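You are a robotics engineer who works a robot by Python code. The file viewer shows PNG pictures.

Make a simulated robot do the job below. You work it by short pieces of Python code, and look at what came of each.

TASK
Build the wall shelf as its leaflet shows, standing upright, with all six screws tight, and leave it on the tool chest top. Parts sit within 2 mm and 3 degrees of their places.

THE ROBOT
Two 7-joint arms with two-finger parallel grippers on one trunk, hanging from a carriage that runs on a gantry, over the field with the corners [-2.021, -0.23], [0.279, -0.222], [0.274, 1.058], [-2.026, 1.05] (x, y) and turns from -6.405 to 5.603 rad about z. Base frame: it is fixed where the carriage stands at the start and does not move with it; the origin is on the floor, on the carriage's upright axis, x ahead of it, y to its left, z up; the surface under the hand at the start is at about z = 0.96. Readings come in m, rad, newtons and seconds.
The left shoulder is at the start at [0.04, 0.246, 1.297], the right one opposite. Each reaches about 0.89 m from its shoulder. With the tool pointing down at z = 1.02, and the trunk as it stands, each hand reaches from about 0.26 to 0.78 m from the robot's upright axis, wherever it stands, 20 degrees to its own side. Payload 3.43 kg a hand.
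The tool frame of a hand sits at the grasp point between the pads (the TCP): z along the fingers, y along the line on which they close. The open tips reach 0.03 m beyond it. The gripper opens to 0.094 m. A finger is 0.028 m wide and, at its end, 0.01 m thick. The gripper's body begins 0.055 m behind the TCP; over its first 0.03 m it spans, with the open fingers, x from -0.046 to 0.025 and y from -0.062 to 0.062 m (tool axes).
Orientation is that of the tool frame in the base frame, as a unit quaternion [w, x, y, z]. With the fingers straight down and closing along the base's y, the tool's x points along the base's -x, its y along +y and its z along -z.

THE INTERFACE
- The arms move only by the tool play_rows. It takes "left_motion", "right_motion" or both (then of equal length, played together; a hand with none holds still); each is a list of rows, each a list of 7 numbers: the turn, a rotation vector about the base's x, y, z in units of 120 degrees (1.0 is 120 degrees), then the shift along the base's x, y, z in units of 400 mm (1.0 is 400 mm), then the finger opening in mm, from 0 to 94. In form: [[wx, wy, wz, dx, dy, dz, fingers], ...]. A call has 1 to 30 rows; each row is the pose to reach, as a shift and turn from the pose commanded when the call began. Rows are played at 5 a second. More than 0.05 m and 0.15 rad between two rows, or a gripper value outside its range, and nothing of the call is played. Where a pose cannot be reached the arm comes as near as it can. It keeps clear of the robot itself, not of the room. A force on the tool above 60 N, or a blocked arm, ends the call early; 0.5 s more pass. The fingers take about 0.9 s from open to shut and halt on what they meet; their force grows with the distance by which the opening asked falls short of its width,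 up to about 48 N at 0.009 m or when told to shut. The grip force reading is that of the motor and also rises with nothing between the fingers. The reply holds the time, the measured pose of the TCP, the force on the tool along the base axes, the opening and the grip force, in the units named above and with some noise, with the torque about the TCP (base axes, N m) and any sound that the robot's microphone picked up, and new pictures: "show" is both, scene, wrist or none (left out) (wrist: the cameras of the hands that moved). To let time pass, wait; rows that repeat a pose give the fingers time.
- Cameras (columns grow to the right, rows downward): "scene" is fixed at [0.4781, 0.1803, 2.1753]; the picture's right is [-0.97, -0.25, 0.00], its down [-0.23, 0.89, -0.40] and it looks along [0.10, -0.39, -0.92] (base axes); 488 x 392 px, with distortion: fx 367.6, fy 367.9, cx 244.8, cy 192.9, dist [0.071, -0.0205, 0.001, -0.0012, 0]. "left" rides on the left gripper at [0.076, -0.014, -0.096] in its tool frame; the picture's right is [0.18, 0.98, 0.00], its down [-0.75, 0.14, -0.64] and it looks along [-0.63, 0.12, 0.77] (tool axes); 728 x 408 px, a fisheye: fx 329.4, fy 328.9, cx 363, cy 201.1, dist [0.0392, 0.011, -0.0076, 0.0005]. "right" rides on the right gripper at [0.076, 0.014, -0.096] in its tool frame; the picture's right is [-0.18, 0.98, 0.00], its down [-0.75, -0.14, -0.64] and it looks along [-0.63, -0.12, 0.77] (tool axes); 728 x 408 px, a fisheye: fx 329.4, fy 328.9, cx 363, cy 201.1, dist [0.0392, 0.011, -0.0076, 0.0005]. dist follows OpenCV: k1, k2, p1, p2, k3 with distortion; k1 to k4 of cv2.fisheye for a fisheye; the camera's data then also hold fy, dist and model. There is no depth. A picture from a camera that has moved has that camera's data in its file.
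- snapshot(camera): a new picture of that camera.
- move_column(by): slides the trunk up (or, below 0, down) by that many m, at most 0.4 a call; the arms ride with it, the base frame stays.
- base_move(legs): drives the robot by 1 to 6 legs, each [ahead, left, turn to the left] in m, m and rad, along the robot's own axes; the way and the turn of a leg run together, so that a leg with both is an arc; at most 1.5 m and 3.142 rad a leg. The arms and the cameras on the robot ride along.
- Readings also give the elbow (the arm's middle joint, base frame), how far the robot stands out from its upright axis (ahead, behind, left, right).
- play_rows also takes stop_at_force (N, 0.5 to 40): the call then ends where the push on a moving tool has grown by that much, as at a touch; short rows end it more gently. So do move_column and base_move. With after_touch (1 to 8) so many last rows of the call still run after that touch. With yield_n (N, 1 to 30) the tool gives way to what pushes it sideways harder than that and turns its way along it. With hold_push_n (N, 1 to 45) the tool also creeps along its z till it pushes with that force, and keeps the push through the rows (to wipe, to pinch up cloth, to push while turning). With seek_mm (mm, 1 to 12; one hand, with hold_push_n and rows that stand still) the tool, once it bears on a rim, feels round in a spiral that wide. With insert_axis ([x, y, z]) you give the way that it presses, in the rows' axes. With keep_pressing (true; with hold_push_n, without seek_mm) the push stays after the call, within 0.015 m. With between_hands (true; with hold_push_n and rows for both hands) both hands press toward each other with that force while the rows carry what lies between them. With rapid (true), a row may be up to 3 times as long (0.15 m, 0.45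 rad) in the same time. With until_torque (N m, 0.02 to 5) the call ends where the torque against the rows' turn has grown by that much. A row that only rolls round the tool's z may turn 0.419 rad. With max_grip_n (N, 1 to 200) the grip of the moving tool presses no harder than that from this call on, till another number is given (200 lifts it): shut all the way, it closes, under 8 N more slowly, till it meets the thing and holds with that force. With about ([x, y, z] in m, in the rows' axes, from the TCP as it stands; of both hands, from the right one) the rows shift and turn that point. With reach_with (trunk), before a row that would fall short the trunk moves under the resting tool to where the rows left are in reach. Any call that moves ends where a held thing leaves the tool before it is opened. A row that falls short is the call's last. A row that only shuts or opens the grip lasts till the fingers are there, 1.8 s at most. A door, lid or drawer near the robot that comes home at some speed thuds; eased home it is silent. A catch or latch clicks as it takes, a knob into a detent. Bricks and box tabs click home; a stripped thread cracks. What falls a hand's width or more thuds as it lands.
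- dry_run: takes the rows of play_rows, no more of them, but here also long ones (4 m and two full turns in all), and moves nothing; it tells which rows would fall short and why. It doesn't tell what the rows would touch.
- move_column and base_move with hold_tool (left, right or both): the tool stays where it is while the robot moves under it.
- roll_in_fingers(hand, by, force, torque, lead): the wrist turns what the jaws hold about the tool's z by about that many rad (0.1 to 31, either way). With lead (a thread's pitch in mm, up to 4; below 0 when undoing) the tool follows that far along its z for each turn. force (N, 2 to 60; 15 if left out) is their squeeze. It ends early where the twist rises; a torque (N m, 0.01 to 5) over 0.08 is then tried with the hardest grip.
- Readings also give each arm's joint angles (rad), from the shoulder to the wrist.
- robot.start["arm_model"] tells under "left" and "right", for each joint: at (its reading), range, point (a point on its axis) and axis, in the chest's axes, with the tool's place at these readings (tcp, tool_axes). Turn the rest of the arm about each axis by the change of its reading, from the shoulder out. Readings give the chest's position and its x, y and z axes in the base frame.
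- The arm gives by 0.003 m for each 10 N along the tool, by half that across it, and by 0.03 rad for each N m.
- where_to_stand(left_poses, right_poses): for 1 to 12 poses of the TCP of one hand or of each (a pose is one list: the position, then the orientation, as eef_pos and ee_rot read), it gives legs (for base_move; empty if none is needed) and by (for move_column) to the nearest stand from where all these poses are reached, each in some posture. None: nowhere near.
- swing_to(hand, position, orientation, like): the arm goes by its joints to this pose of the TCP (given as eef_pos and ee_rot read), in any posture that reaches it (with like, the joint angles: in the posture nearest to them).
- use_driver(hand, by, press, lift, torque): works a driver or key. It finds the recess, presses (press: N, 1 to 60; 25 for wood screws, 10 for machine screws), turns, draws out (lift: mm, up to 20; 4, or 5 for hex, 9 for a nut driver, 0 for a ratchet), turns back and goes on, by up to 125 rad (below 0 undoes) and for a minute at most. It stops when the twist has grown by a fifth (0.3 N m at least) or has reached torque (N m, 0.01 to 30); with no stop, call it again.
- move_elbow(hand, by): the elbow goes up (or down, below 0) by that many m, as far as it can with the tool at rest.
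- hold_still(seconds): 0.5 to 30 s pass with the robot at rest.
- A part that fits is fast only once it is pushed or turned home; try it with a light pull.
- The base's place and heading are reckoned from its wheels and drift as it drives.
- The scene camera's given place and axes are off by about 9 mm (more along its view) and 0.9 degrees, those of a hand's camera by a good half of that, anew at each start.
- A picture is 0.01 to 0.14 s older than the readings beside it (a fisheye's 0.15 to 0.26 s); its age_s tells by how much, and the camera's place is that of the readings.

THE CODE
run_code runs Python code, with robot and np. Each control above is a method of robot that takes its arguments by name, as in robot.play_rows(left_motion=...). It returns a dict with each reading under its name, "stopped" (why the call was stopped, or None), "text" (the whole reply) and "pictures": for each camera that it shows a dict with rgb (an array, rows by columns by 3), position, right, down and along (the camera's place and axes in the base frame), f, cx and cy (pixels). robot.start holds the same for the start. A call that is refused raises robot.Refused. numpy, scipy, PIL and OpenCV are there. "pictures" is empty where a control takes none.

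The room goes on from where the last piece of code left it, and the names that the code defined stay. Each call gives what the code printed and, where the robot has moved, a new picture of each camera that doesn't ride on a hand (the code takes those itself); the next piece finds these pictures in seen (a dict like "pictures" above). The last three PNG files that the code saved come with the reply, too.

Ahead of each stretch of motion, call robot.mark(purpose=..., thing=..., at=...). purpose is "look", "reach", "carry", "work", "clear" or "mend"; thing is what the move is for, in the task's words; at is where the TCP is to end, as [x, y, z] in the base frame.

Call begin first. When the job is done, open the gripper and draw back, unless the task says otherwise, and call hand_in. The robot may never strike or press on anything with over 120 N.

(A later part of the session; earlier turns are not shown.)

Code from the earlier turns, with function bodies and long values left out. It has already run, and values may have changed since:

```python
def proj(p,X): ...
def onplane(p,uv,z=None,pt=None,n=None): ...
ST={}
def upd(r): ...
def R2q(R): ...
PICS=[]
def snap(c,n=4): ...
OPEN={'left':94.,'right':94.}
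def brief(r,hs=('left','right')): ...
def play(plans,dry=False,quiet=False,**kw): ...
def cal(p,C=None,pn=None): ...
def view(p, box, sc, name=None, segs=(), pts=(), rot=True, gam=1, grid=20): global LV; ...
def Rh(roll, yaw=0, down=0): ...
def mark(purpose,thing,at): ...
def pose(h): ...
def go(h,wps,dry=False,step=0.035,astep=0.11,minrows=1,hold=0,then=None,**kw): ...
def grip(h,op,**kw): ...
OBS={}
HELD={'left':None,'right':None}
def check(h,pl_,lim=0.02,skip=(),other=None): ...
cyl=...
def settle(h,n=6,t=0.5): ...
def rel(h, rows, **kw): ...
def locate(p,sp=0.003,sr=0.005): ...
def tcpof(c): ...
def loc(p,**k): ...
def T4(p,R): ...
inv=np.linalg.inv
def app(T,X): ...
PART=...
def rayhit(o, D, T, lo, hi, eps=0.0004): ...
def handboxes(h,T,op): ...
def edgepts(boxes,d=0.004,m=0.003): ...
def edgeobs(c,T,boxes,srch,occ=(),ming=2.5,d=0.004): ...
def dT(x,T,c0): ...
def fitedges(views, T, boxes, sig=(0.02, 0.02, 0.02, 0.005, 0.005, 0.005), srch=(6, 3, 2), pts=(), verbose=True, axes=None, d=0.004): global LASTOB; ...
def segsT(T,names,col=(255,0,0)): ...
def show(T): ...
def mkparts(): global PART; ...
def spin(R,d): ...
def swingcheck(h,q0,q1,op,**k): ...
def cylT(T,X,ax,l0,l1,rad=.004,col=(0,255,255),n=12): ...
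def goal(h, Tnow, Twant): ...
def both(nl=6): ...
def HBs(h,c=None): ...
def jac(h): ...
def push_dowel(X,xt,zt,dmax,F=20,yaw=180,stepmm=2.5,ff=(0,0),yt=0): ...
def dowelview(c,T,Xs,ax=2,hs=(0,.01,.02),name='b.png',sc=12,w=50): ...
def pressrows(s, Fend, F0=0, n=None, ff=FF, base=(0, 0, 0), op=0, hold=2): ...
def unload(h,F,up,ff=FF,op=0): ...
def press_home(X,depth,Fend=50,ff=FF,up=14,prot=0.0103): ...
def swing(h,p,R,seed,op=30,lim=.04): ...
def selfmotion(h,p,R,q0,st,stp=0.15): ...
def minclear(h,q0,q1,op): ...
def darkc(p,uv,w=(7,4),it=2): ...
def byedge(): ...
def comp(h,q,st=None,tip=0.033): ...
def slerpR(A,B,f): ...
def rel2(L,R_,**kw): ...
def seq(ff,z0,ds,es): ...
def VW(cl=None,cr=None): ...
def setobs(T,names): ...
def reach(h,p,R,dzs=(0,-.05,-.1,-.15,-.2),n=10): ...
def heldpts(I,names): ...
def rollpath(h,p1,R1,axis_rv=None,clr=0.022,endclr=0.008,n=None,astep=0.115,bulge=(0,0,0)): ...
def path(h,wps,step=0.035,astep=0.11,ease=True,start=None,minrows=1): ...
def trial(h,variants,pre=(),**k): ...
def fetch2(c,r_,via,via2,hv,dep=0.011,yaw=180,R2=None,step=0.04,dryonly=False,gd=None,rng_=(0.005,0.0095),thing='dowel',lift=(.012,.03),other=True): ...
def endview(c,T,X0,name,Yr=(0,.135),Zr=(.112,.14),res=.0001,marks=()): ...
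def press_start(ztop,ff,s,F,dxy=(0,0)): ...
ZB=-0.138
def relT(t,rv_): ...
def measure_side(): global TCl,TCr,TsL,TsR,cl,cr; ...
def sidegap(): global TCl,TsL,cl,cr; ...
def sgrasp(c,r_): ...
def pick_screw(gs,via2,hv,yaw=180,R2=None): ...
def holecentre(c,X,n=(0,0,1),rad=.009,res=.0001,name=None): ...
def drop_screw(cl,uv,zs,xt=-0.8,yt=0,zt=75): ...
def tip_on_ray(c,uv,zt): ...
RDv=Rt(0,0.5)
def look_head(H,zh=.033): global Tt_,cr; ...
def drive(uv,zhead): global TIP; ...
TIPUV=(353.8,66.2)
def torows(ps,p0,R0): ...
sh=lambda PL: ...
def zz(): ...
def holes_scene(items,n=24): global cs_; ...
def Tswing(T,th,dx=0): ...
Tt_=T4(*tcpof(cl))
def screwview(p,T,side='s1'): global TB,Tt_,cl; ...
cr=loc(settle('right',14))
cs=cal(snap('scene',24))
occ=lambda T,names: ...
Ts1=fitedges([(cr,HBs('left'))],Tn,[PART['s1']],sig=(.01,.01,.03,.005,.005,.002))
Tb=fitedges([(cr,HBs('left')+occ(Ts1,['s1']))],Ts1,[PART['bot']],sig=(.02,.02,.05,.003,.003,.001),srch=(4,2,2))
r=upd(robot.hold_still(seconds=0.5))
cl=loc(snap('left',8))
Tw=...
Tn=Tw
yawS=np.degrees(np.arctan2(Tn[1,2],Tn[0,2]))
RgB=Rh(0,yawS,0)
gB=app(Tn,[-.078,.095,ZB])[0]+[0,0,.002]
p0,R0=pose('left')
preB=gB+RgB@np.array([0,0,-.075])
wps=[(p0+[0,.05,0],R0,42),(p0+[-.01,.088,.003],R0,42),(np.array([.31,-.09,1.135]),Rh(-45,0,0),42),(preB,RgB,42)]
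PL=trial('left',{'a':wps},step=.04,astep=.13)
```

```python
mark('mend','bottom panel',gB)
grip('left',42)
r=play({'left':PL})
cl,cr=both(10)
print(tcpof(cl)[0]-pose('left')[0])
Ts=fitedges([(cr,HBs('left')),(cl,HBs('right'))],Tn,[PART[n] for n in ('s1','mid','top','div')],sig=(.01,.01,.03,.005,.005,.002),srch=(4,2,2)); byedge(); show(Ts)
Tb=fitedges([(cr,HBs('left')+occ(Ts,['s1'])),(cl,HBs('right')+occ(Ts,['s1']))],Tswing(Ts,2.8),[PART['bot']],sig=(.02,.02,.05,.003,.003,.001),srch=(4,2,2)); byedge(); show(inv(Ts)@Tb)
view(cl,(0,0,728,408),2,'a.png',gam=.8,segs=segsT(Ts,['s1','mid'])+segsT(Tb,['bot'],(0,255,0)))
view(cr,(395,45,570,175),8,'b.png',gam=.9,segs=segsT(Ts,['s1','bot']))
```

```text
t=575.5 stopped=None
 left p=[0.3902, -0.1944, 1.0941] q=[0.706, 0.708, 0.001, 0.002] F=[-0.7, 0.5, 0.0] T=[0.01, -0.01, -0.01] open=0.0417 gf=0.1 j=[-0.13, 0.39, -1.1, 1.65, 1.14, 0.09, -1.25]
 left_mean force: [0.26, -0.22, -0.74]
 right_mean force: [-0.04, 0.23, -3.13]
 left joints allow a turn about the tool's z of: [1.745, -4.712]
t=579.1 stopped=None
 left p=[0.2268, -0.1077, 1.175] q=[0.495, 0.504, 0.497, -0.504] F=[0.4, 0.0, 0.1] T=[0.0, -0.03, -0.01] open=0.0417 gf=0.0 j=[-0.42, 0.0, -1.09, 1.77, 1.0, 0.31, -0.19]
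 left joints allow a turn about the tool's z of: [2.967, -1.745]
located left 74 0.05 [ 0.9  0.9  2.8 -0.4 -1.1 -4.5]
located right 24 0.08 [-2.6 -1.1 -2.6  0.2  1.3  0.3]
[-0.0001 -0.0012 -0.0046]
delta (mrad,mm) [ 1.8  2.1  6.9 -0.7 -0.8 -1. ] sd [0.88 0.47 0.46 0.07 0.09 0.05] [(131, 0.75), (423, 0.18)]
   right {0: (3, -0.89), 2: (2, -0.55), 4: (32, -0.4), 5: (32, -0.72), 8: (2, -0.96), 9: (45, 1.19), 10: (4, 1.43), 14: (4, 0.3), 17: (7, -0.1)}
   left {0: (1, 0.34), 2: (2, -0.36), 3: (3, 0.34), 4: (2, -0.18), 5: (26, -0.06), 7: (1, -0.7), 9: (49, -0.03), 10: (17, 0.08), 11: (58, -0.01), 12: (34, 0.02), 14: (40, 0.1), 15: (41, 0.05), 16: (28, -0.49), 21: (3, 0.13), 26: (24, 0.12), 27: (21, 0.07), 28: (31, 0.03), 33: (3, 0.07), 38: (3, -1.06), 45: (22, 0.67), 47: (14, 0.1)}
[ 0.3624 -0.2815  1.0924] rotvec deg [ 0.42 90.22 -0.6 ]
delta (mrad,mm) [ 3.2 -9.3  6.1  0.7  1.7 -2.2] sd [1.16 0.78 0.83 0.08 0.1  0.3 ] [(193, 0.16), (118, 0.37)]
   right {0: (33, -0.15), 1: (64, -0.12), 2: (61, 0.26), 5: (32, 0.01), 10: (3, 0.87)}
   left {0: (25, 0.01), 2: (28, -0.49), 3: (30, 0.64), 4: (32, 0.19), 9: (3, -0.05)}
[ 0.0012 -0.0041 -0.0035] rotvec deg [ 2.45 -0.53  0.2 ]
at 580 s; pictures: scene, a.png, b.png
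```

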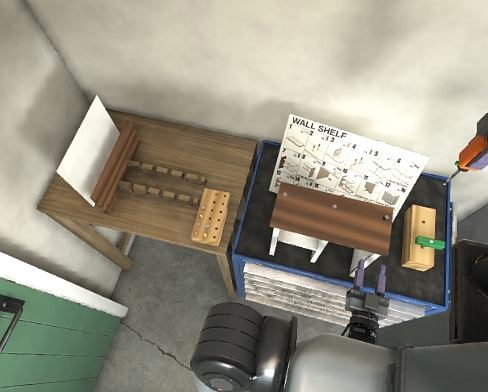

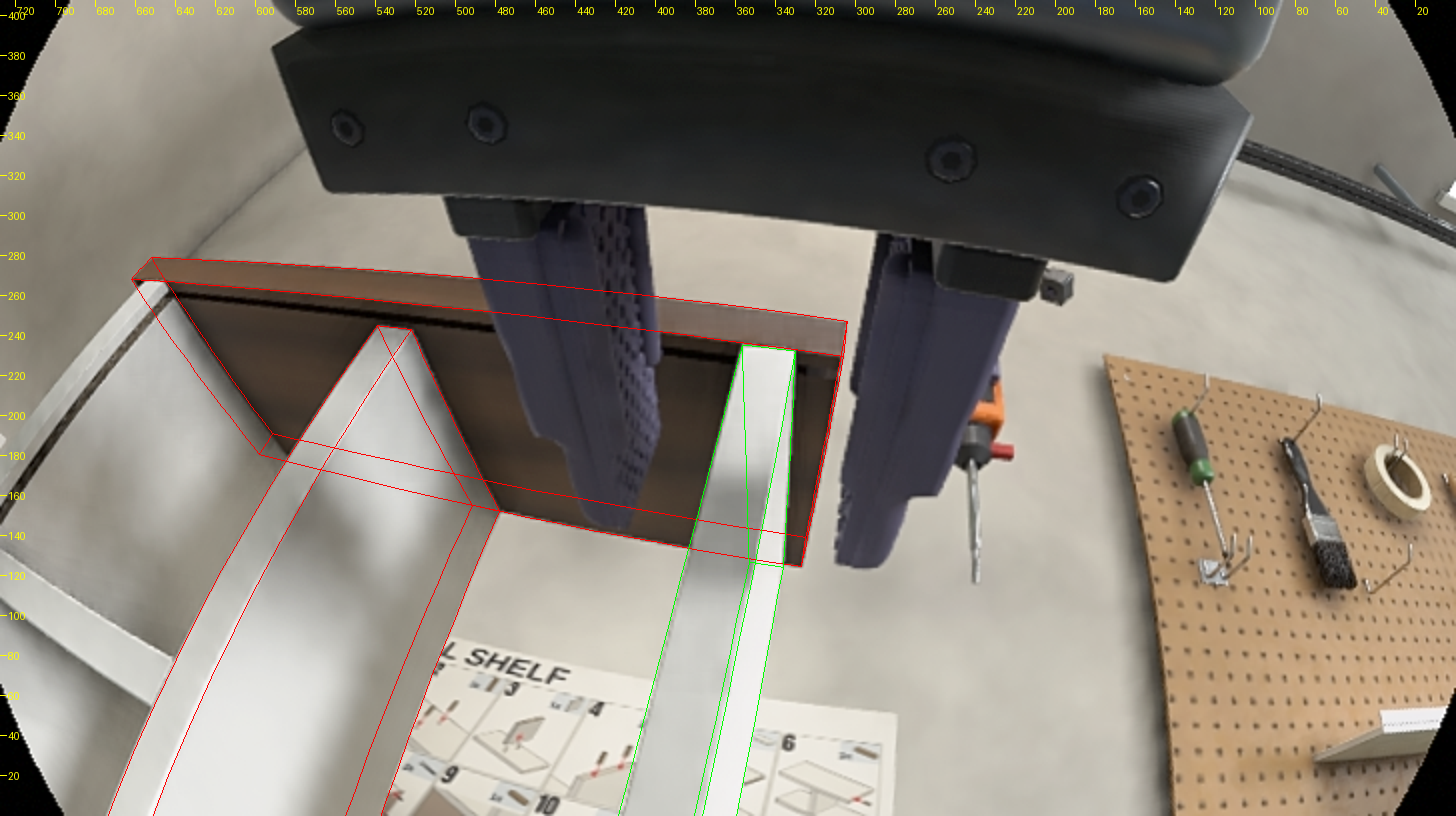

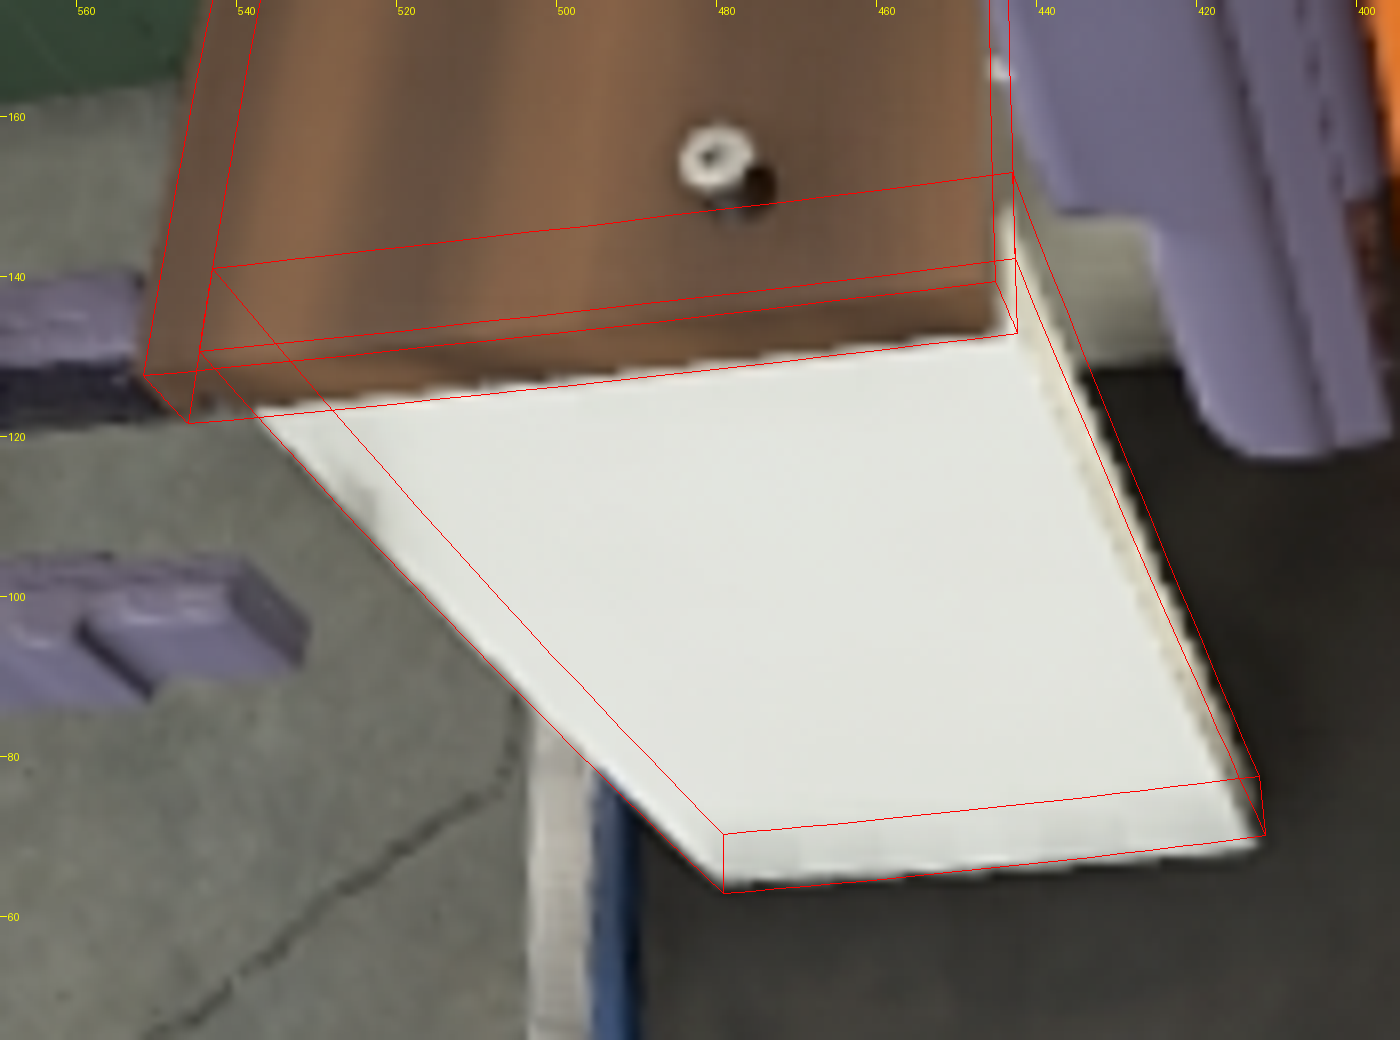

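```python
def skew(c,T,th0,oth):
    Ts=fitedges([(c,HBs(oth))],T,[PART[n] for n in ('s1','mid','top','div')],sig=(.01,.01,.03,.005,.005,.004),srch=(4,2,2),verbose=False)
    Tb=fitedges([(c,HBs(oth)+occ(Ts,['s1']))],Tswing(Ts,th0),[PART['bot']],sig=(.005,.005,.05,.002,.001,.0005),srch=(4,2,2),verbose=False); byedge()
    D=inv(Ts)@Tb; show(D)
    for Y in (0,.035,.0905,.1305): print(Y,np.round((app(D,[-.134,Y,ZB])[0]-[-.134,Y,ZB])*1000,2))
    print('yaw side',np.degrees(np.arctan2(Ts[1,2],Ts[0,2])),'panel',np.degrees(np.arctan2(Tb[1,2],Tb[0,2])))
    return Ts,Tb
Ts,Tb=skew(cl,Ts,2.6,'right')
pm,Rm=tcpof(cl); print('hand yaw',np.degrees(np.arctan2(Rm[1,1],Rm[0,1])), 'cmd',np.degrees(np.arctan2(pose('left')[1][1,1],pose('left')[1][0,1])))
print(app(Tb,[-.078,.095,ZB])[0]-pm+pose('left')[0])
view(cl,(290,100,400,260),6,'a.png',gam=.7,segs=segsT(Ts,['s1','bot']),grid=10)
```

```text
left {0: (26, 0.08), 2: (27, -0.19), 3: (30, 0.06), 4: (32, -0.08)}
[-0.0016 -0.0085 -0.0033] rotvec deg [ 2.57 -0.51 -0.03]
0 [-0.32 -2.21 -4.33]
0.035 [-0.3  -2.25 -2.77]
0.0905 [-0.28 -2.3  -0.28]
0.1305 [-0.27 -2.34  1.51]
yaw side -0.6566181130101937 panel -3.2214577345130495
hand yaw -0.8980872354730653 cmd -1.0581152300069234
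[ 0.2261 -0.1858  1.1754]
at 580 s; pictures: a.png
```

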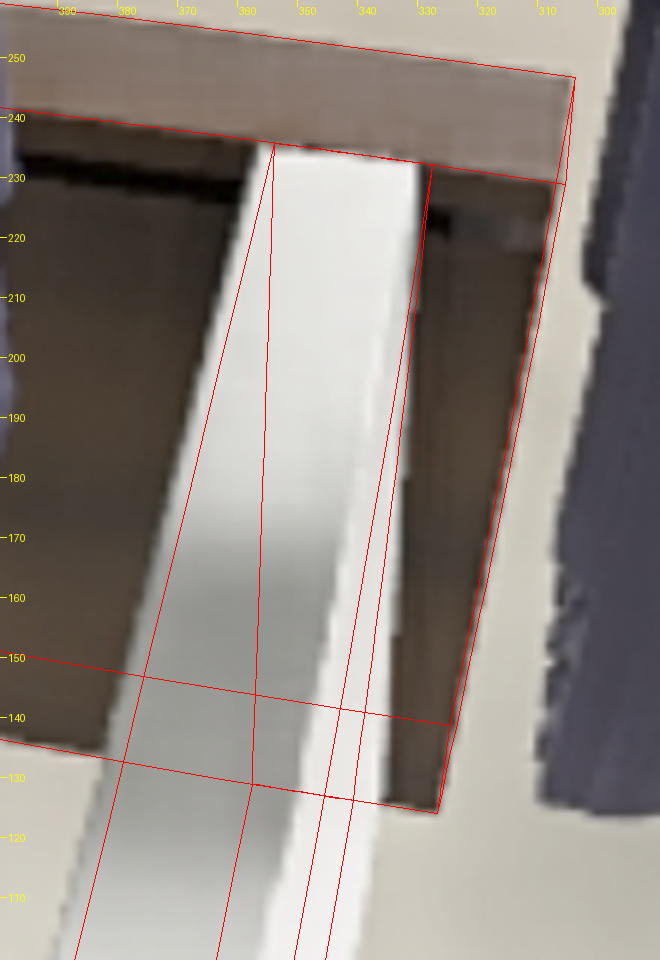

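```python
gB=app(Ts,[-.078,.089,ZB])[0]-pm+pose('left')[0]; print(gB)
RgB=Rh(0,-0.6,0)
mark('mend','bottom panel',gB)
r=go('left',[(gB,RgB,32)],step=.022,hold=1,then=0)
cl,cr=both(10)
r=upd(robot.hold_still(seconds=0.5)); brief(r,['left'])
Ts,Tb=skew(cl,Ts,1.3,'right')
u=proj(cr,app(Ts,[-.149,.035,ZB]))[0]
view(cr,(u[0]-18,u[1]-14,u[0]+18,u[1]+20),22,'b.png',gam=.8,grid=5)
view(cl,(0,0,728,408),2,'a.png',gam=.8,segs=segsT(Ts,['s1','mid'])+segsT(Tb,['bot'],(0,255,0)))
view(cr,(395,45,570,175),8,'c.png',gam=.9,segs=segsT(Ts,['s1','bot']))
```

```text
[ 0.2257 -0.1895  1.1751]
t=581.5 stopped=None
 left p=[0.2266, -0.1929, 1.1753] q=[-0.498, -0.502, -0.497, 0.503] F=[0.4, -1.9, -0.1] T=[0.21, -0.04, -0.23] open=0.0195 gf=48.0 j=[-0.26, -0.06, -0.99, 1.69, 0.93, 0.19, -0.16]
 left_mean force: [0.15, -0.46, 0.04]
 right_mean force: [0.16, 0.22, -3.31]
 left joints allow a turn about the tool's z of: [2.967, -0.873]
located left 85 0.05 [ 0.   1.9  5.7 -2.1 -0.1 -3.2]
located right 26 0.1 [-2.3 -0.7 -1.8  0.3  1.   0.2]
t=582.6 stopped=None
 left p=[0.2266, -0.1928, 1.1753] q=[-0.497, -0.503, -0.496, 0.504] F=[1.1, -0.4, -1.5] T=[-0.2, 0.03, -0.05] open=0.0195 gf=48.1 j=[-0.26, -0.06, -0.99, 1.69, 0.93, 0.19, -0.16]
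 left_mean force: [1.3, -0.89, 0.25]
 right_mean force: [0.1, -0.16, -3.15]
   left {0: (3, -0.03), 3: (4, -0.08)}
[-0.     -0.0013 -0.0013] rotvec deg [ 0.54 -0.   -0.02]
0 [-0.02  0.03 -1.32]
0.035 [-0.01  0.03 -0.99]
0.0905 [ 0.01  0.03 -0.46]
0.1305 [ 0.03  0.03 -0.08]
yaw side 0.5704300656605737 panel 0.02507723437923398
at 583 s; pictures: scene, b.png, a.png, c.png
```

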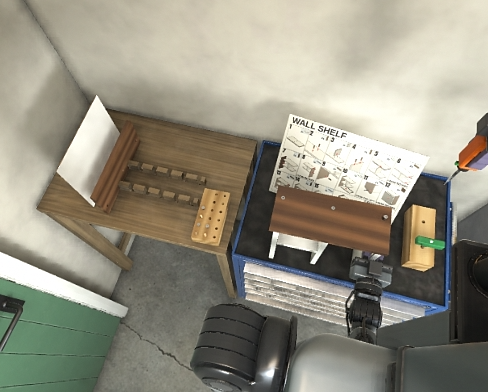

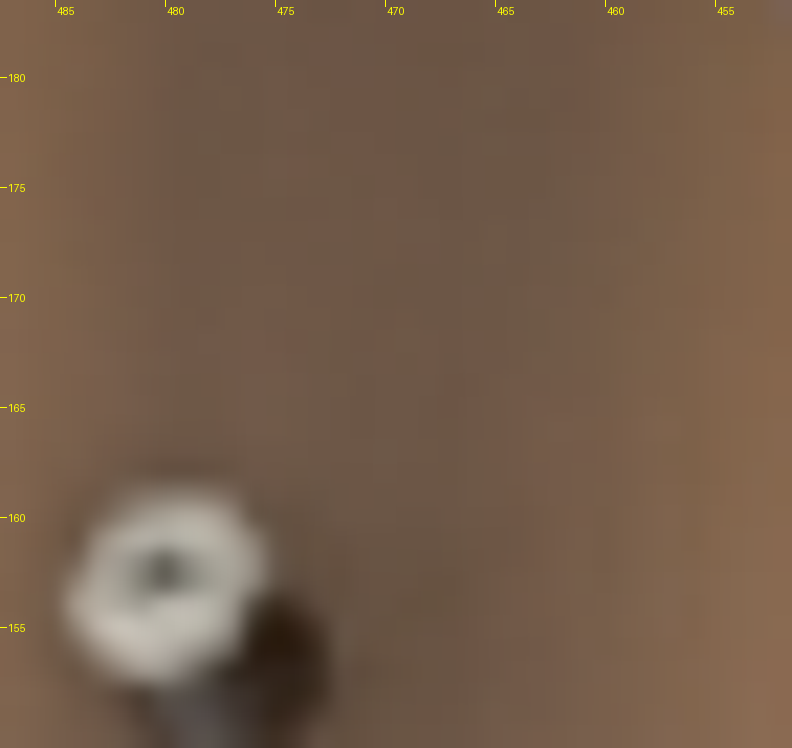

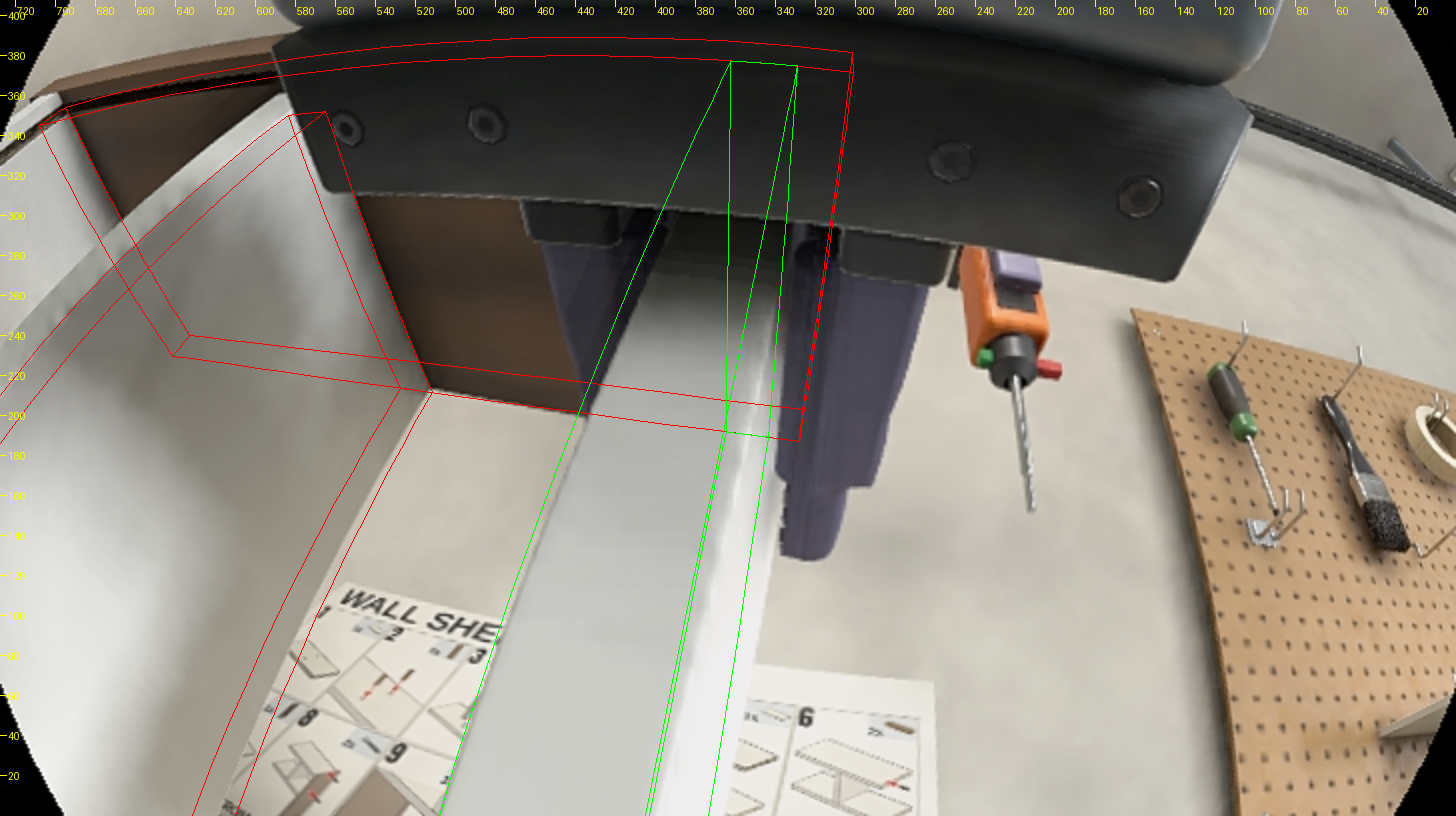

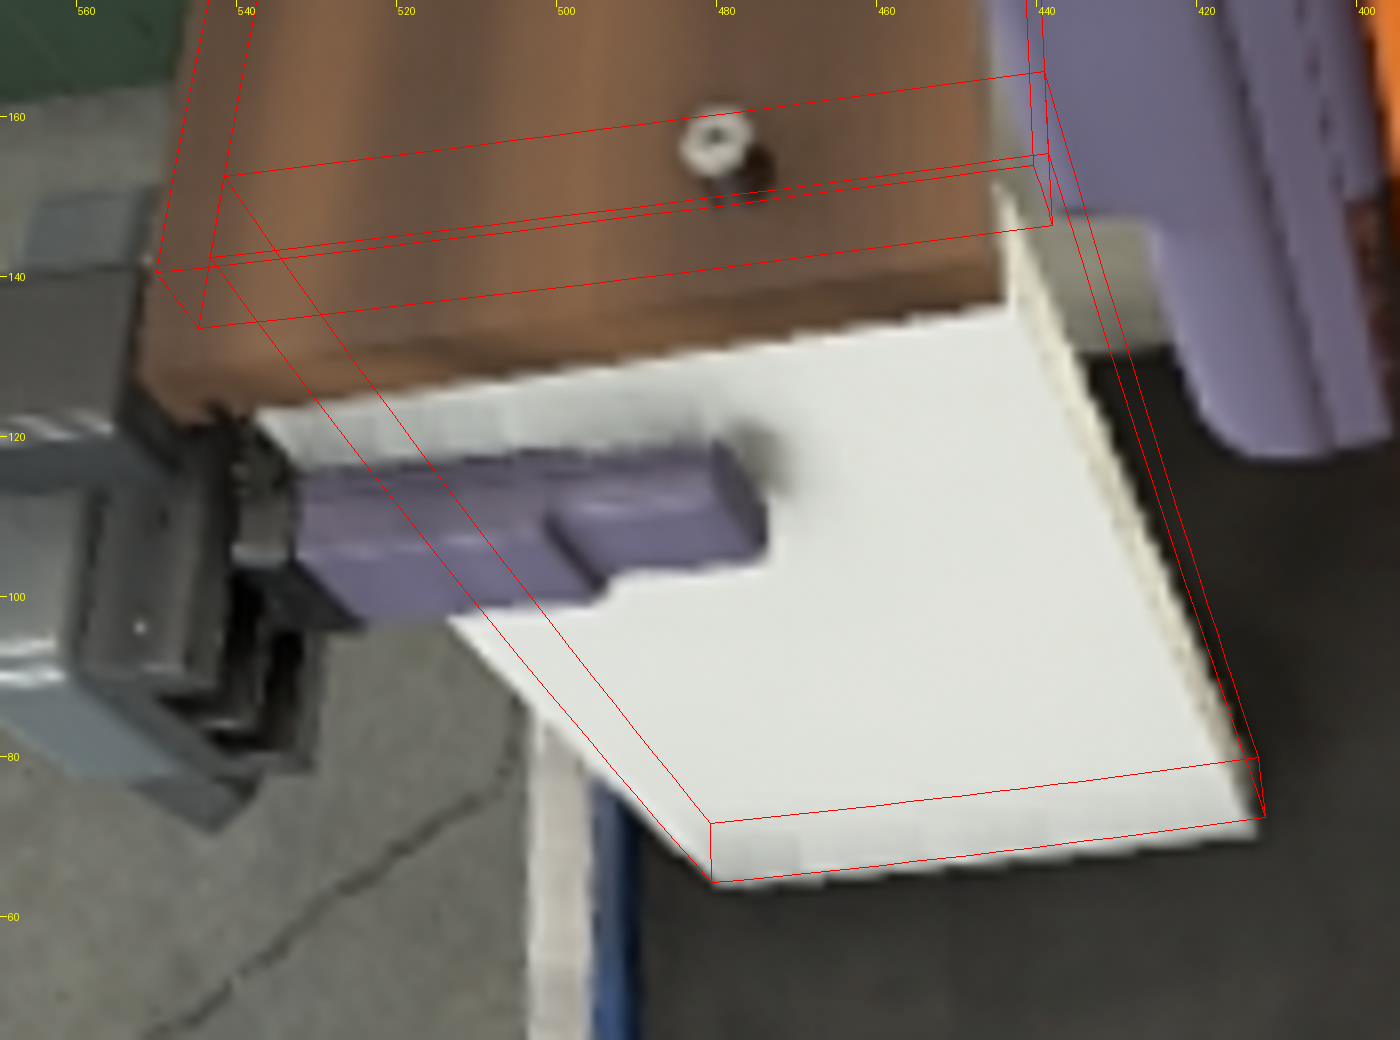

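```python
T0_=Tswing(Tn,-2.5); cs=cal(snap('scene',24))
Ts,Tb=skew(cl,T0_,2.6,'right')
print('right cam')
Tr=fitedges([(cr,HBs('left')),(cs,HBs('left')+HBs('right'))],Ts,[PART[n] for n in ('s1','mid','top','div')],sig=(.01,.01,.03,.005,.005,.002),srch=(4,2,2)); show(Tr)
Trb=fitedges([(cr,HBs('left')+occ(Tr,['s1']))],Tswing(Tr,2.6),[PART['bot']],sig=(.005,.005,.05,.002,.002,.0005),srch=(4,2,2)); show(inv(Tr)@Trb)
view(cl,(0,0,728,408),2,'a.png',gam=.8,segs=segsT(Ts,['s1','mid'])+segsT(Tb,['bot'],(0,255,0)))
u=proj(cr,app(Tr,[-.149,.035,ZB]))[0]
view(cr,(u[0]-14,u[1]-12,u[0]+16,u[1]+18),24,'b.png',gam=.8,grid=5)
print([ (r_['left_ft_torque'],r_['left_force']) for r_ in [robot.snapshot(camera='left') for i in range(5)] if 'left_force' in r_])
```

```text
left {0: (17, 0.05), 2: (13, -0.14), 3: (8, -0.08)}
[-0.0017 -0.0085 -0.0034] rotvec deg [ 2.6  -0.67 -0.1 ]
0 [-0.1  -1.95 -4.84]
0.035 [-0.05 -1.98 -3.25]
0.0905 [ 0.03 -2.04 -0.74]
0.1305 [ 0.09 -2.08  1.08]
yaw side 1.7546350422376298 panel -0.8441356424815654
right cam
delta (mrad,mm) [-3.  -3.3 -5.4  0.7  0.7  0.1] sd [1.85 1.05 1.12 0.16 0.21 0.2 ] [(132, 0.13), (431, 0.24)]
[ 0.3669 -0.2742  1.093 ] rotvec deg [-1.07 90.15  1.2 ]
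delta (mrad,mm) [-5.5 -0.9 -3.5  0.  -0.3 -0.1] sd [1.48 2.8  3.18 0.39 0.18 0.49] [(172, 0.09)]
[-0.0005 -0.007  -0.0045] rotvec deg [ 2.8  -0.05 -0.32]
[]
at 583 s; pictures: a.png, b.png
```

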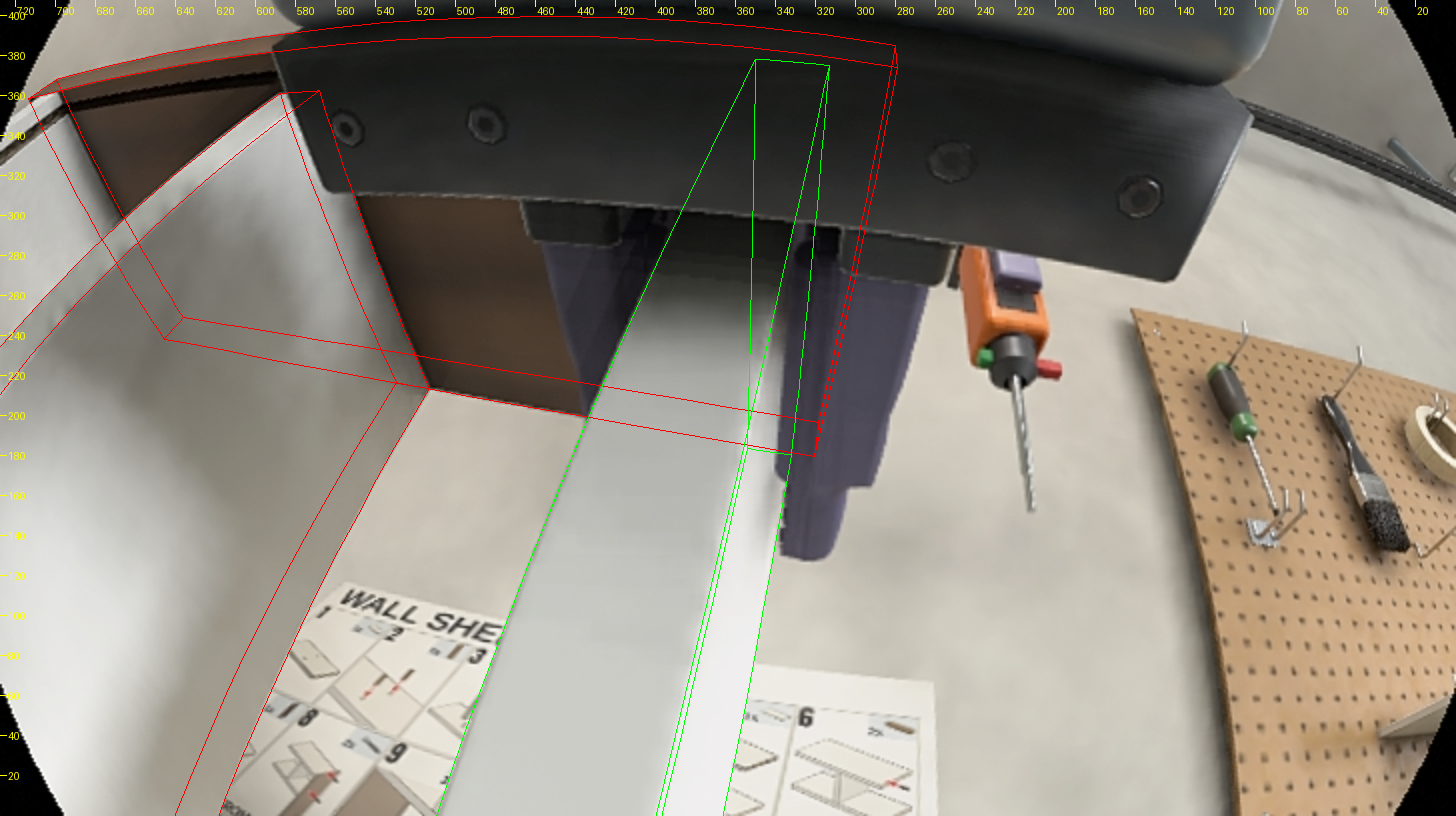

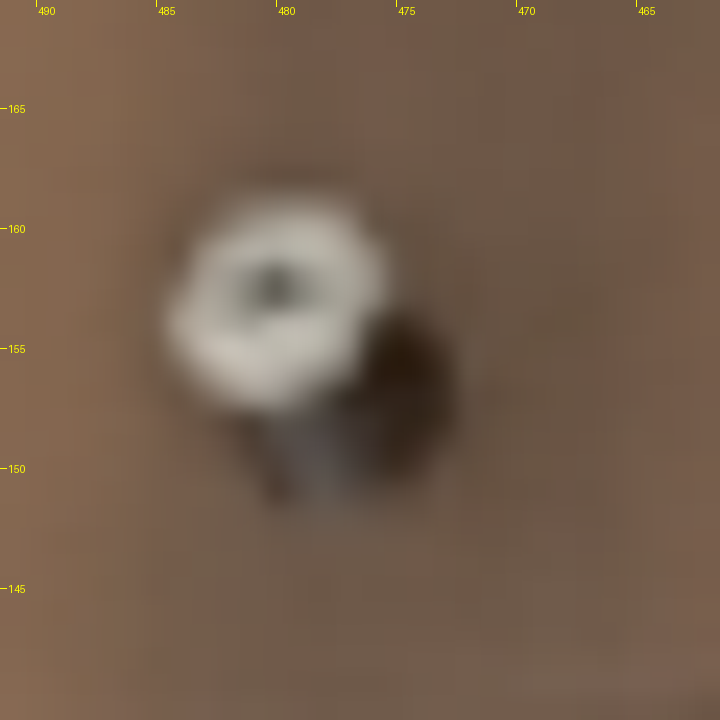

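```python
Tn=Tr; setobs(Tn,['mid','div','top','s1','bot']); OBS.pop('scr0',None)
Hh=app(Trb,[-.149,.035,ZB])[0]; Hh[2]=1.2396; print(Hh)
TIP=np.array([0.0035,-0.001,.171])
ph=Hh+[0,0,.0135+.015]-RDv@TIP+[0,0.001,.0025]; print(ph)
mark('mend','screw',ph)
PL=path('right',[(ph+[-.03,-.025,.008],RDv,0),(ph,RDv,0)]); check('right',PL)
r=play({'right':PL})
look_head(Hh,.0135)
```

```text
[ 0.2257 -0.2425  1.2396]
[ 0.2278 -0.2405  1.4416]
rows 7 close: {}
t=584.4 stopped=None
 right p=[0.227, -0.2406, 1.4416] q=[0.004, 0.0, 1.0, 0.001] F=[0.6, 0.1, -3.3] T=[0.02, 0.0, 0.01] open=0.0462 gf=46.5 j=[2.29, 0.26, -1.96, 1.82, -1.21, 0.63, 1.54]
 right joints allow a turn about the tool's z of: [1.396, -4.887]
located right 189 0.05 [-0.8 -1.   0.2  0.1 -1.  -3. ]
model uv [352.6845  61.409 ]
at 585 s; pictures: scene, b.png
```

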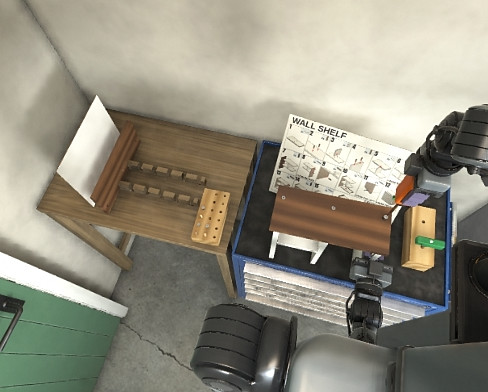

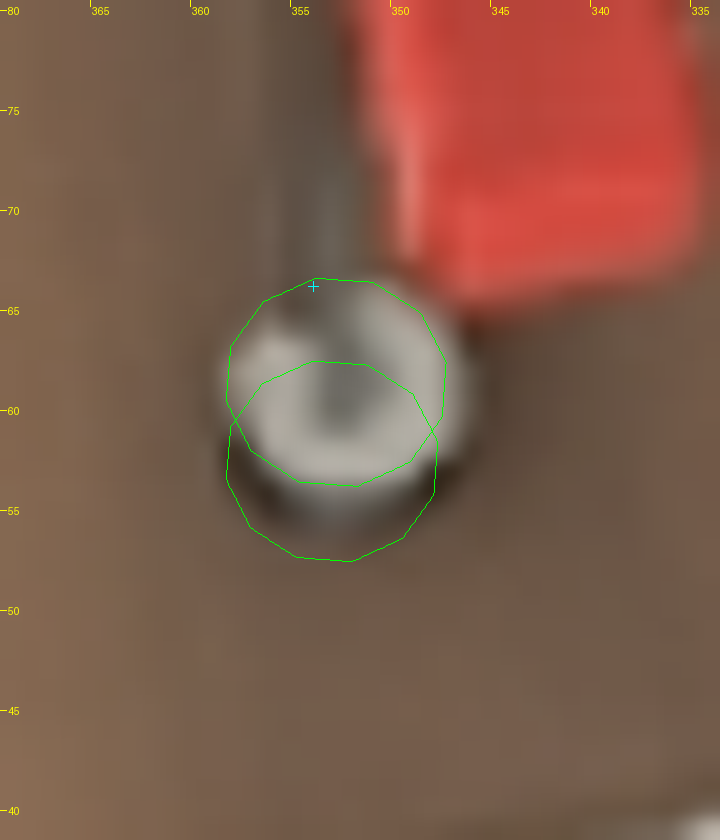

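```python
def aim(uv,zhead,gap=6.5):
    global TIP
    TIP=tip_on_ray(cr,TIPUV,.171); hc=onplane(cr,np.array([uv],float),z=zhead)[0]; d_=(hc-app(Tt_,TIP)[0])*1000; print(d_,TIP)
    return rel('right',[(d_[0],d_[1],(d_[2]+gap)*f,0) for f in (.6,1,1)])
r=aim((352.3,61.2),1.2396+.0135); z0=r['right_eef_pos'][2]
r=upd(robot.use_driver(hand='right',by=1,press=7,lift=0)); brief(r); print('went down',(z0-r['right_eef_pos'][2])*1000)
cr=loc(settle('right',10)); print(app(T4(*tcpof(cr)),TIP))
view(cr,(335,45,372,85),20,'b.png',gam=.8,grid=5,pts=[np.array(TIPUV)])
```

```text
[ -0.084   -1.5324 -16.2813] [ 0.0045 -0.001   0.171 ]
t=585.7 stopped=None
 right p=[0.2256, -0.2424, 1.4333] q=[0.004, 0.0, 1.0, 0.001] F=[-0.2, 1.4, -3.0] T=[-0.06, 0.01, 0.0] open=0.0462 gf=46.6 j=[2.27, 0.26, -1.97, 1.82, -1.2, 0.61, 1.54]
 right joints allow a turn about the tool's z of: [1.396, -4.887]
t=608.1 stopped=the driver has come to a stand: the screw is home, or wants a harder push
 left p=[0.2262, -0.1925, 1.1753] q=[-0.501, -0.499, -0.495, 0.505] F=[0.7, 0.1, 1.9] T=[-0.36, 0.0, -0.04] open=0.0195 gf=47.6 j=[-0.26, -0.06, -0.99, 1.68, 0.94, 0.21, -0.16]
 right p=[0.2262, -0.2428, 1.4252] q=[0.006, -0.019, 1.0, 0.004] F=[0.0, 0.2, -5.4] T=[0.0, -0.02, 0.12] open=0.0462 gf=46.7 j=[2.25, 0.27, -1.97, 1.82, -1.2, 0.6, 1.5]
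 turned: 0.0
went down 8.099999999999996
located right 195 0.05 [-0.4 -2.6  0.5 -0.2 -1.1 -2.7]
[[ 0.2254 -0.243   1.2526]]
at 609 s; pictures: scene, b.png
```

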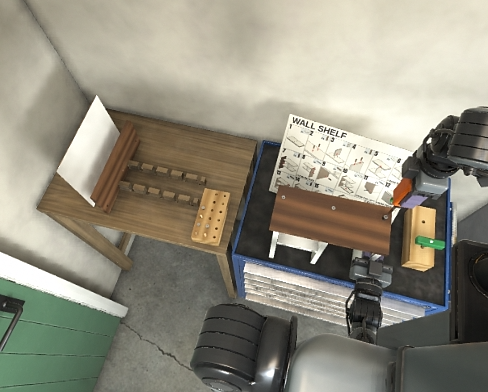

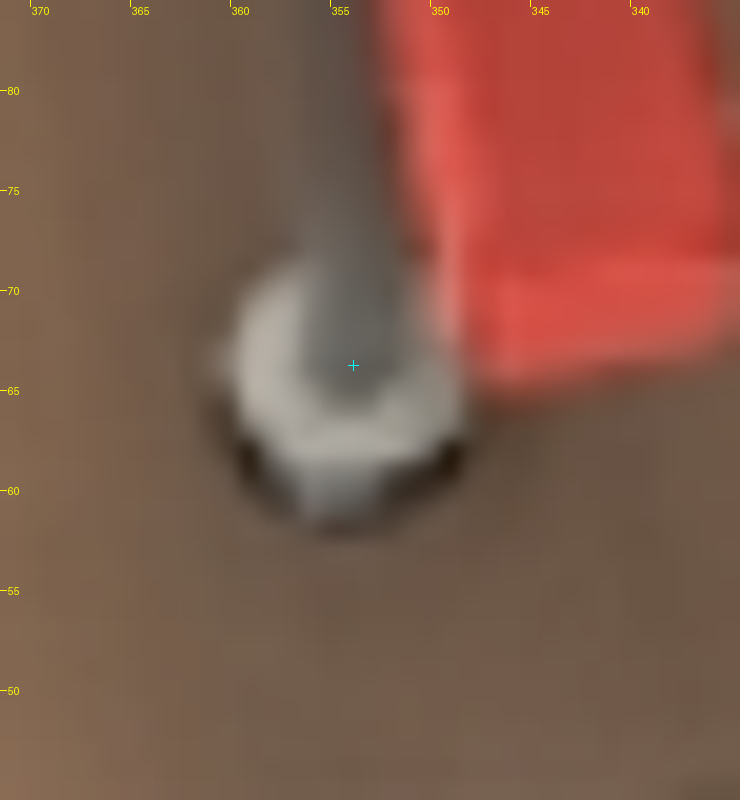

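```python
def wturn(ang,n,push=5,**kw):
    R=pose('right')[1]; fs=list(np.linspace(0,1,n+1)[1:])+[1,1]
    r=upd(robot.play_rows(right_motion=[[0,0,f*ang/(2*np.pi/3),0,0,0,0] for f in fs],about=(R@TIP).tolist(),hold_push_n=push,**kw)); brief(r,['right']); print('   left',r['left_force'],r['left_ft_torque'],r['left_ee_rot']); return r
r=wturn(0.45,5)
```

```text
t=610.5 stopped=None
 right p=[0.2258, -0.2438, 1.4238] q=[0.007, -0.246, 0.969, 0.004] F=[0.2, -1.0, 2.7] T=[-0.14, -0.08, 0.35] open=0.0462 gf=46.0 j=[2.28, 0.26, -2.01, 1.82, -1.15, 0.62, 1.06]
 left_mean force: [-0.76, 0.33, 1.87]
 right_mean force: [0.66, -0.78, 2.46]
 right joints allow a turn about the tool's z of: [1.92, -4.363]
   left [-0.4, 1.8, 2.7] [-0.27, -0.03, 0.06] [-0.5, -0.5, -0.495, 0.504]
at 610 s; pictures: scene
```

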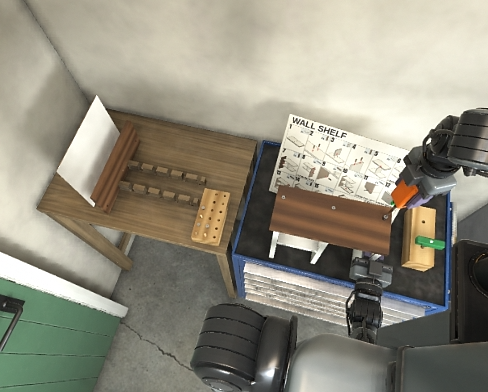

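```python
r=rel('right',[(0,0,1.0,0),(0,0,2.0,0),(0,0,2.0,0),(0,0,2.0,0)])
R=pose('right')[1]
r=upd(robot.play_rows(right_motion=[[0,0,f*0.45/(2*np.pi/3),0,0,0,0] for f in (.2,.4,.6,.8,1,1,1)],about=(R@TIP).tolist())); brief(r,['right']); print('   left',r['left_force'],r['left_ft_torque'],r['left_ee_rot'])
```

```text
t=611.3 stopped=None
 right p=[0.2245, -0.2418, 1.4254] q=[0.007, -0.244, 0.97, 0.004] F=[0.3, -2.9, -3.1] T=[-0.21, -0.1, 0.37] open=0.0462 gf=46.4 j=[2.28, 0.26, -2.01, 1.83, -1.16, 0.61, 1.06]
 left_mean force: [-0.62, 0.74, 1.65]
 right_mean force: [0.62, -1.53, -3.07]
 right joints allow a turn about the tool's z of: [1.92, -4.363]
t=613.2 stopped=None
 right p=[0.2265, -0.2409, 1.4253] q=[0.004, -0.444, 0.896, 0.002] F=[2.4, -1.4, -3.6] T=[-0.2, -0.35, -0.42] open=0.0462 gf=45.9 j=[2.31, 0.24, -2.04, 1.84, -1.11, 0.63, 0.66]
 left_mean force: [-1.53, 1.24, 1.72]
 right_mean force: [1.57, -1.35, -3.75]
 right joints allow a turn about the tool's z of: [2.443, -3.84]
   left [-0.6, 0.7, 2.0] [-0.21, -0.05, 0.26] [0.503, 0.497, 0.498, -0.502]
at 613 s; pictures: scene
```

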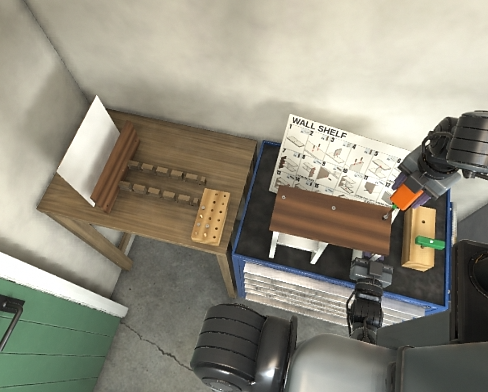

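```python
def hturn(ang,n,dz=0,hold=2,**kw):
    R=pose('right')[1]; fs=list(np.linspace(0,1,n+1)[1:])+[1]*hold
    r=upd(robot.play_rows(right_motion=[[0,0,f*ang/(2*np.pi/3),0,0,f*dz/400,0] for f in fs],about=(R@TIP).tolist(),**kw)); 
    print('t',r['time_s'],r['stopped'],r.get('heard'),'p',r['right_eef_pos'],'F',r.get('right_mean force',r['right_force']),'T',r['right_ft_torque'],'j7',r['right_joint angles'][6],'| left',r['left_force'],r['left_ft_torque']); return r
r=hturn(0.3,3); r=hturn(1.4,10)
```

```text
t 614.2 None None p [0.2239, -0.2408, 1.425] F [2.34, -0.43, -3.62] T [-0.1, -0.47, -0.44] j7 0.365 | left [-1.8, 0.8, 2.5] [-0.24, -0.04, 0.4]
t 616.7 None None p [0.2247, -0.2419, 1.4268] F [2.7, 2.34, -0.47] T [0.31, -0.38, -0.41] j7 -0.937 | left [-3.0, -0.7, 2.6] [-0.15, -0.04, 0.26]
at 617 s; pictures: scene
```

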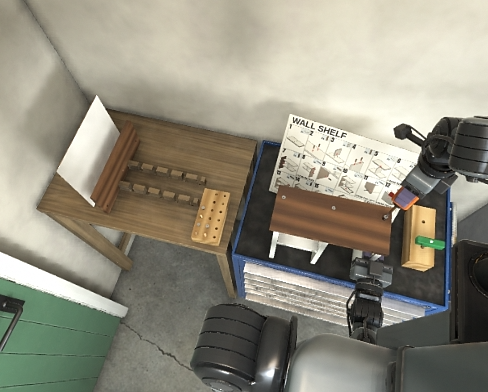

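```python
def hyaw(c):
    Rm=tcpof(c)[1]; return np.degrees(np.arctan2(Rm[1,1],Rm[0,1]))
def syaw(T): return np.degrees(np.arctan2(T[1,2],T[0,2]))
K0=syaw(Ts)-hyaw(cl)-2.68; print('K0',K0)
def skew2(n=8):
    global cl,Ts
    cl=loc(settle('left',n))
    best=None
    for th in (0,-1.3,1.3):
        T_=fitedges([(cl,HBs('right')+occ(Ts,['bot']))],Tswing(Ts,th),[PART[k] for k in ('s1','mid','top','div')],sig=(.005,.005,.03,.003,.003,.002),srch=(4,2,2),verbose=False)
        sc=sum((np.abs(e)<.5).sum() for c_,o_,e in LASTOB)
        if best is None or sc>best[0]: best=(sc,T_)
    Ts=best[1]; print('n',best[0],'side yaw %.2f hand yaw %.2f skew %.2f'%(syaw(Ts),hyaw(cl),syaw(Ts)-hyaw(cl)-K0), ST['left_force'],ST['left_ft_torque'],ST['right_force'],ST['right_ft_torque'])
skew2()
def twist(deg,dzr=0,n=4):
    fs=list(np.linspace(0,1,n+1)[1:])+[1,1]
    r=upd(robot.play_rows(left_motion=[[0,0,f*deg/120,0,0,0,0] for f in fs],right_motion=[[0,0,0,f*np.radians(deg)*52/400,0,f*dzr/400,0] for f in fs])); brief(r); return r
mark('mend','bottom panel',pose('left')[0])
r=twist(2.7,0.8)
skew2()
```

```text
K0 -0.4728274131766361
located left 81 0.06 [ 1.1  0.7  4.3 -1.3 -0.3 -3.8]
n 152 side yaw 1.43 hand yaw 0.22 skew 1.68 [-1.7, -0.9, 2.2] [-0.33, -0.06, 0.31] [2.1, 1.8, -0.7] [0.34, -0.37, -0.43]
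t=618.5 stopped=None
 left p=[0.2245, -0.1938, 1.1754] q=[0.508, 0.491, 0.504, -0.497] F=[-2.9, -2.6, 0.4] T=[-0.4, -0.06, -0.31] open=0.0195 gf=48.1 j=[-0.26, -0.09, -0.99, 1.66, 0.96, 0.22, -0.16]
 right p=[0.2278, -0.243, 1.4264] q=[-0.002, 0.968, -0.25, -0.008] F=[1.5, 2.6, -3.5] T=[0.34, -0.23, -0.01] open=0.0462 gf=47.0 j=[2.49, 0.13, -2.27, 1.86, -0.81, 0.74, -0.95]
 left_mean force: [-2.12, -1.2, 1.77]
 right_mean force: [1.31, 1.87, -3.14]
 left joints allow a turn about the tool's z of: [2.967, -0.524]
 right joints allow a turn about the tool's z of: [4.189, -2.269]
located left 81 0.05 [-1.2  3.   3.3 -1.9 -0.2 -4.2]
n 157 side yaw 1.58 hand yaw 1.68 skew 0.37 [-3.1, -1.0, 0.2] [-0.31, -0.02, -0.26] [1.2, 2.1, -2.9] [0.35, -0.23, -0.02]
at 619 s; pictures: scene
```

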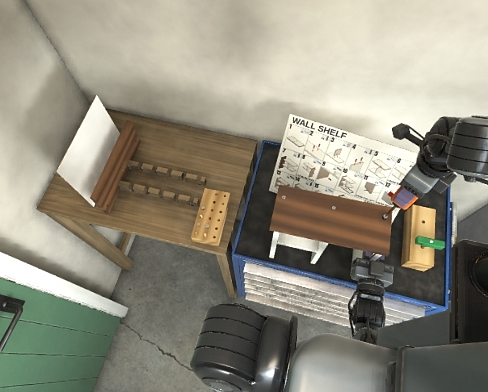

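```python
r=twist(0.5,0,n=2)
skew2()
cr=loc(snap('right',12)); Tt_=T4(*tcpof(cr)); tip=app(Tt_,TIP)[0]; print(tip)
Hh=np.r_[tip[:2],1.2396]
view(cr,(335,45,372,85),20,'b.png',gam=.7,grid=5,pts=[np.array(TIPUV)],segs=cyl(Hh,Hh[2],Hh[2],rad=.0053,col=(0,255,0)))
view(cr,(200,0,520,160),4,'a.png',gam=.8,segs=segsT(Ts,['s1','bot']))
```

```text
t=619.9 stopped=None
 left p=[0.2245, -0.1941, 1.1754] q=[0.51, 0.489, 0.506, -0.495] F=[-2.3, -1.3, 2.9] T=[-0.26, -0.09, -0.34] open=0.0195 gf=48.1 j=[-0.26, -0.1, -0.98, 1.65, 0.96, 0.23, -0.16]
 right p=[0.2282, -0.2433, 1.4264] q=[-0.002, 0.968, -0.25, -0.008] F=[1.2, 1.7, -3.8] T=[0.32, -0.18, -0.01] open=0.0462 gf=46.5 j=[2.49, 0.13, -2.27, 1.86, -0.81, 0.74, -0.94]
 left_mean force: [-1.95, -1.5, 3.17]
 right_mean force: [1.29, 2.48, -3.07]
 left joints allow a turn about the tool's z of: [2.967, -0.349]
 right joints allow a turn about the tool's z of: [4.014, -2.269]
located left 76 0.05 [ 0.3  3.3  4.8 -1.8 -0.8 -3.4]
n 157 side yaw 1.66 hand yaw 2.04 skew 0.09 [-2.1, -0.9, 3.4] [-0.26, -0.03, -0.4] [0.5, 2.0, -2.8] [0.33, -0.18, 0.03]
located right 9 0.05 [-1.9  1.9 -0.  -1.8  0.  -2.1]
[ 0.2282 -0.2428  1.2536]
at 620 s; pictures: scene, b.png, a.png
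```

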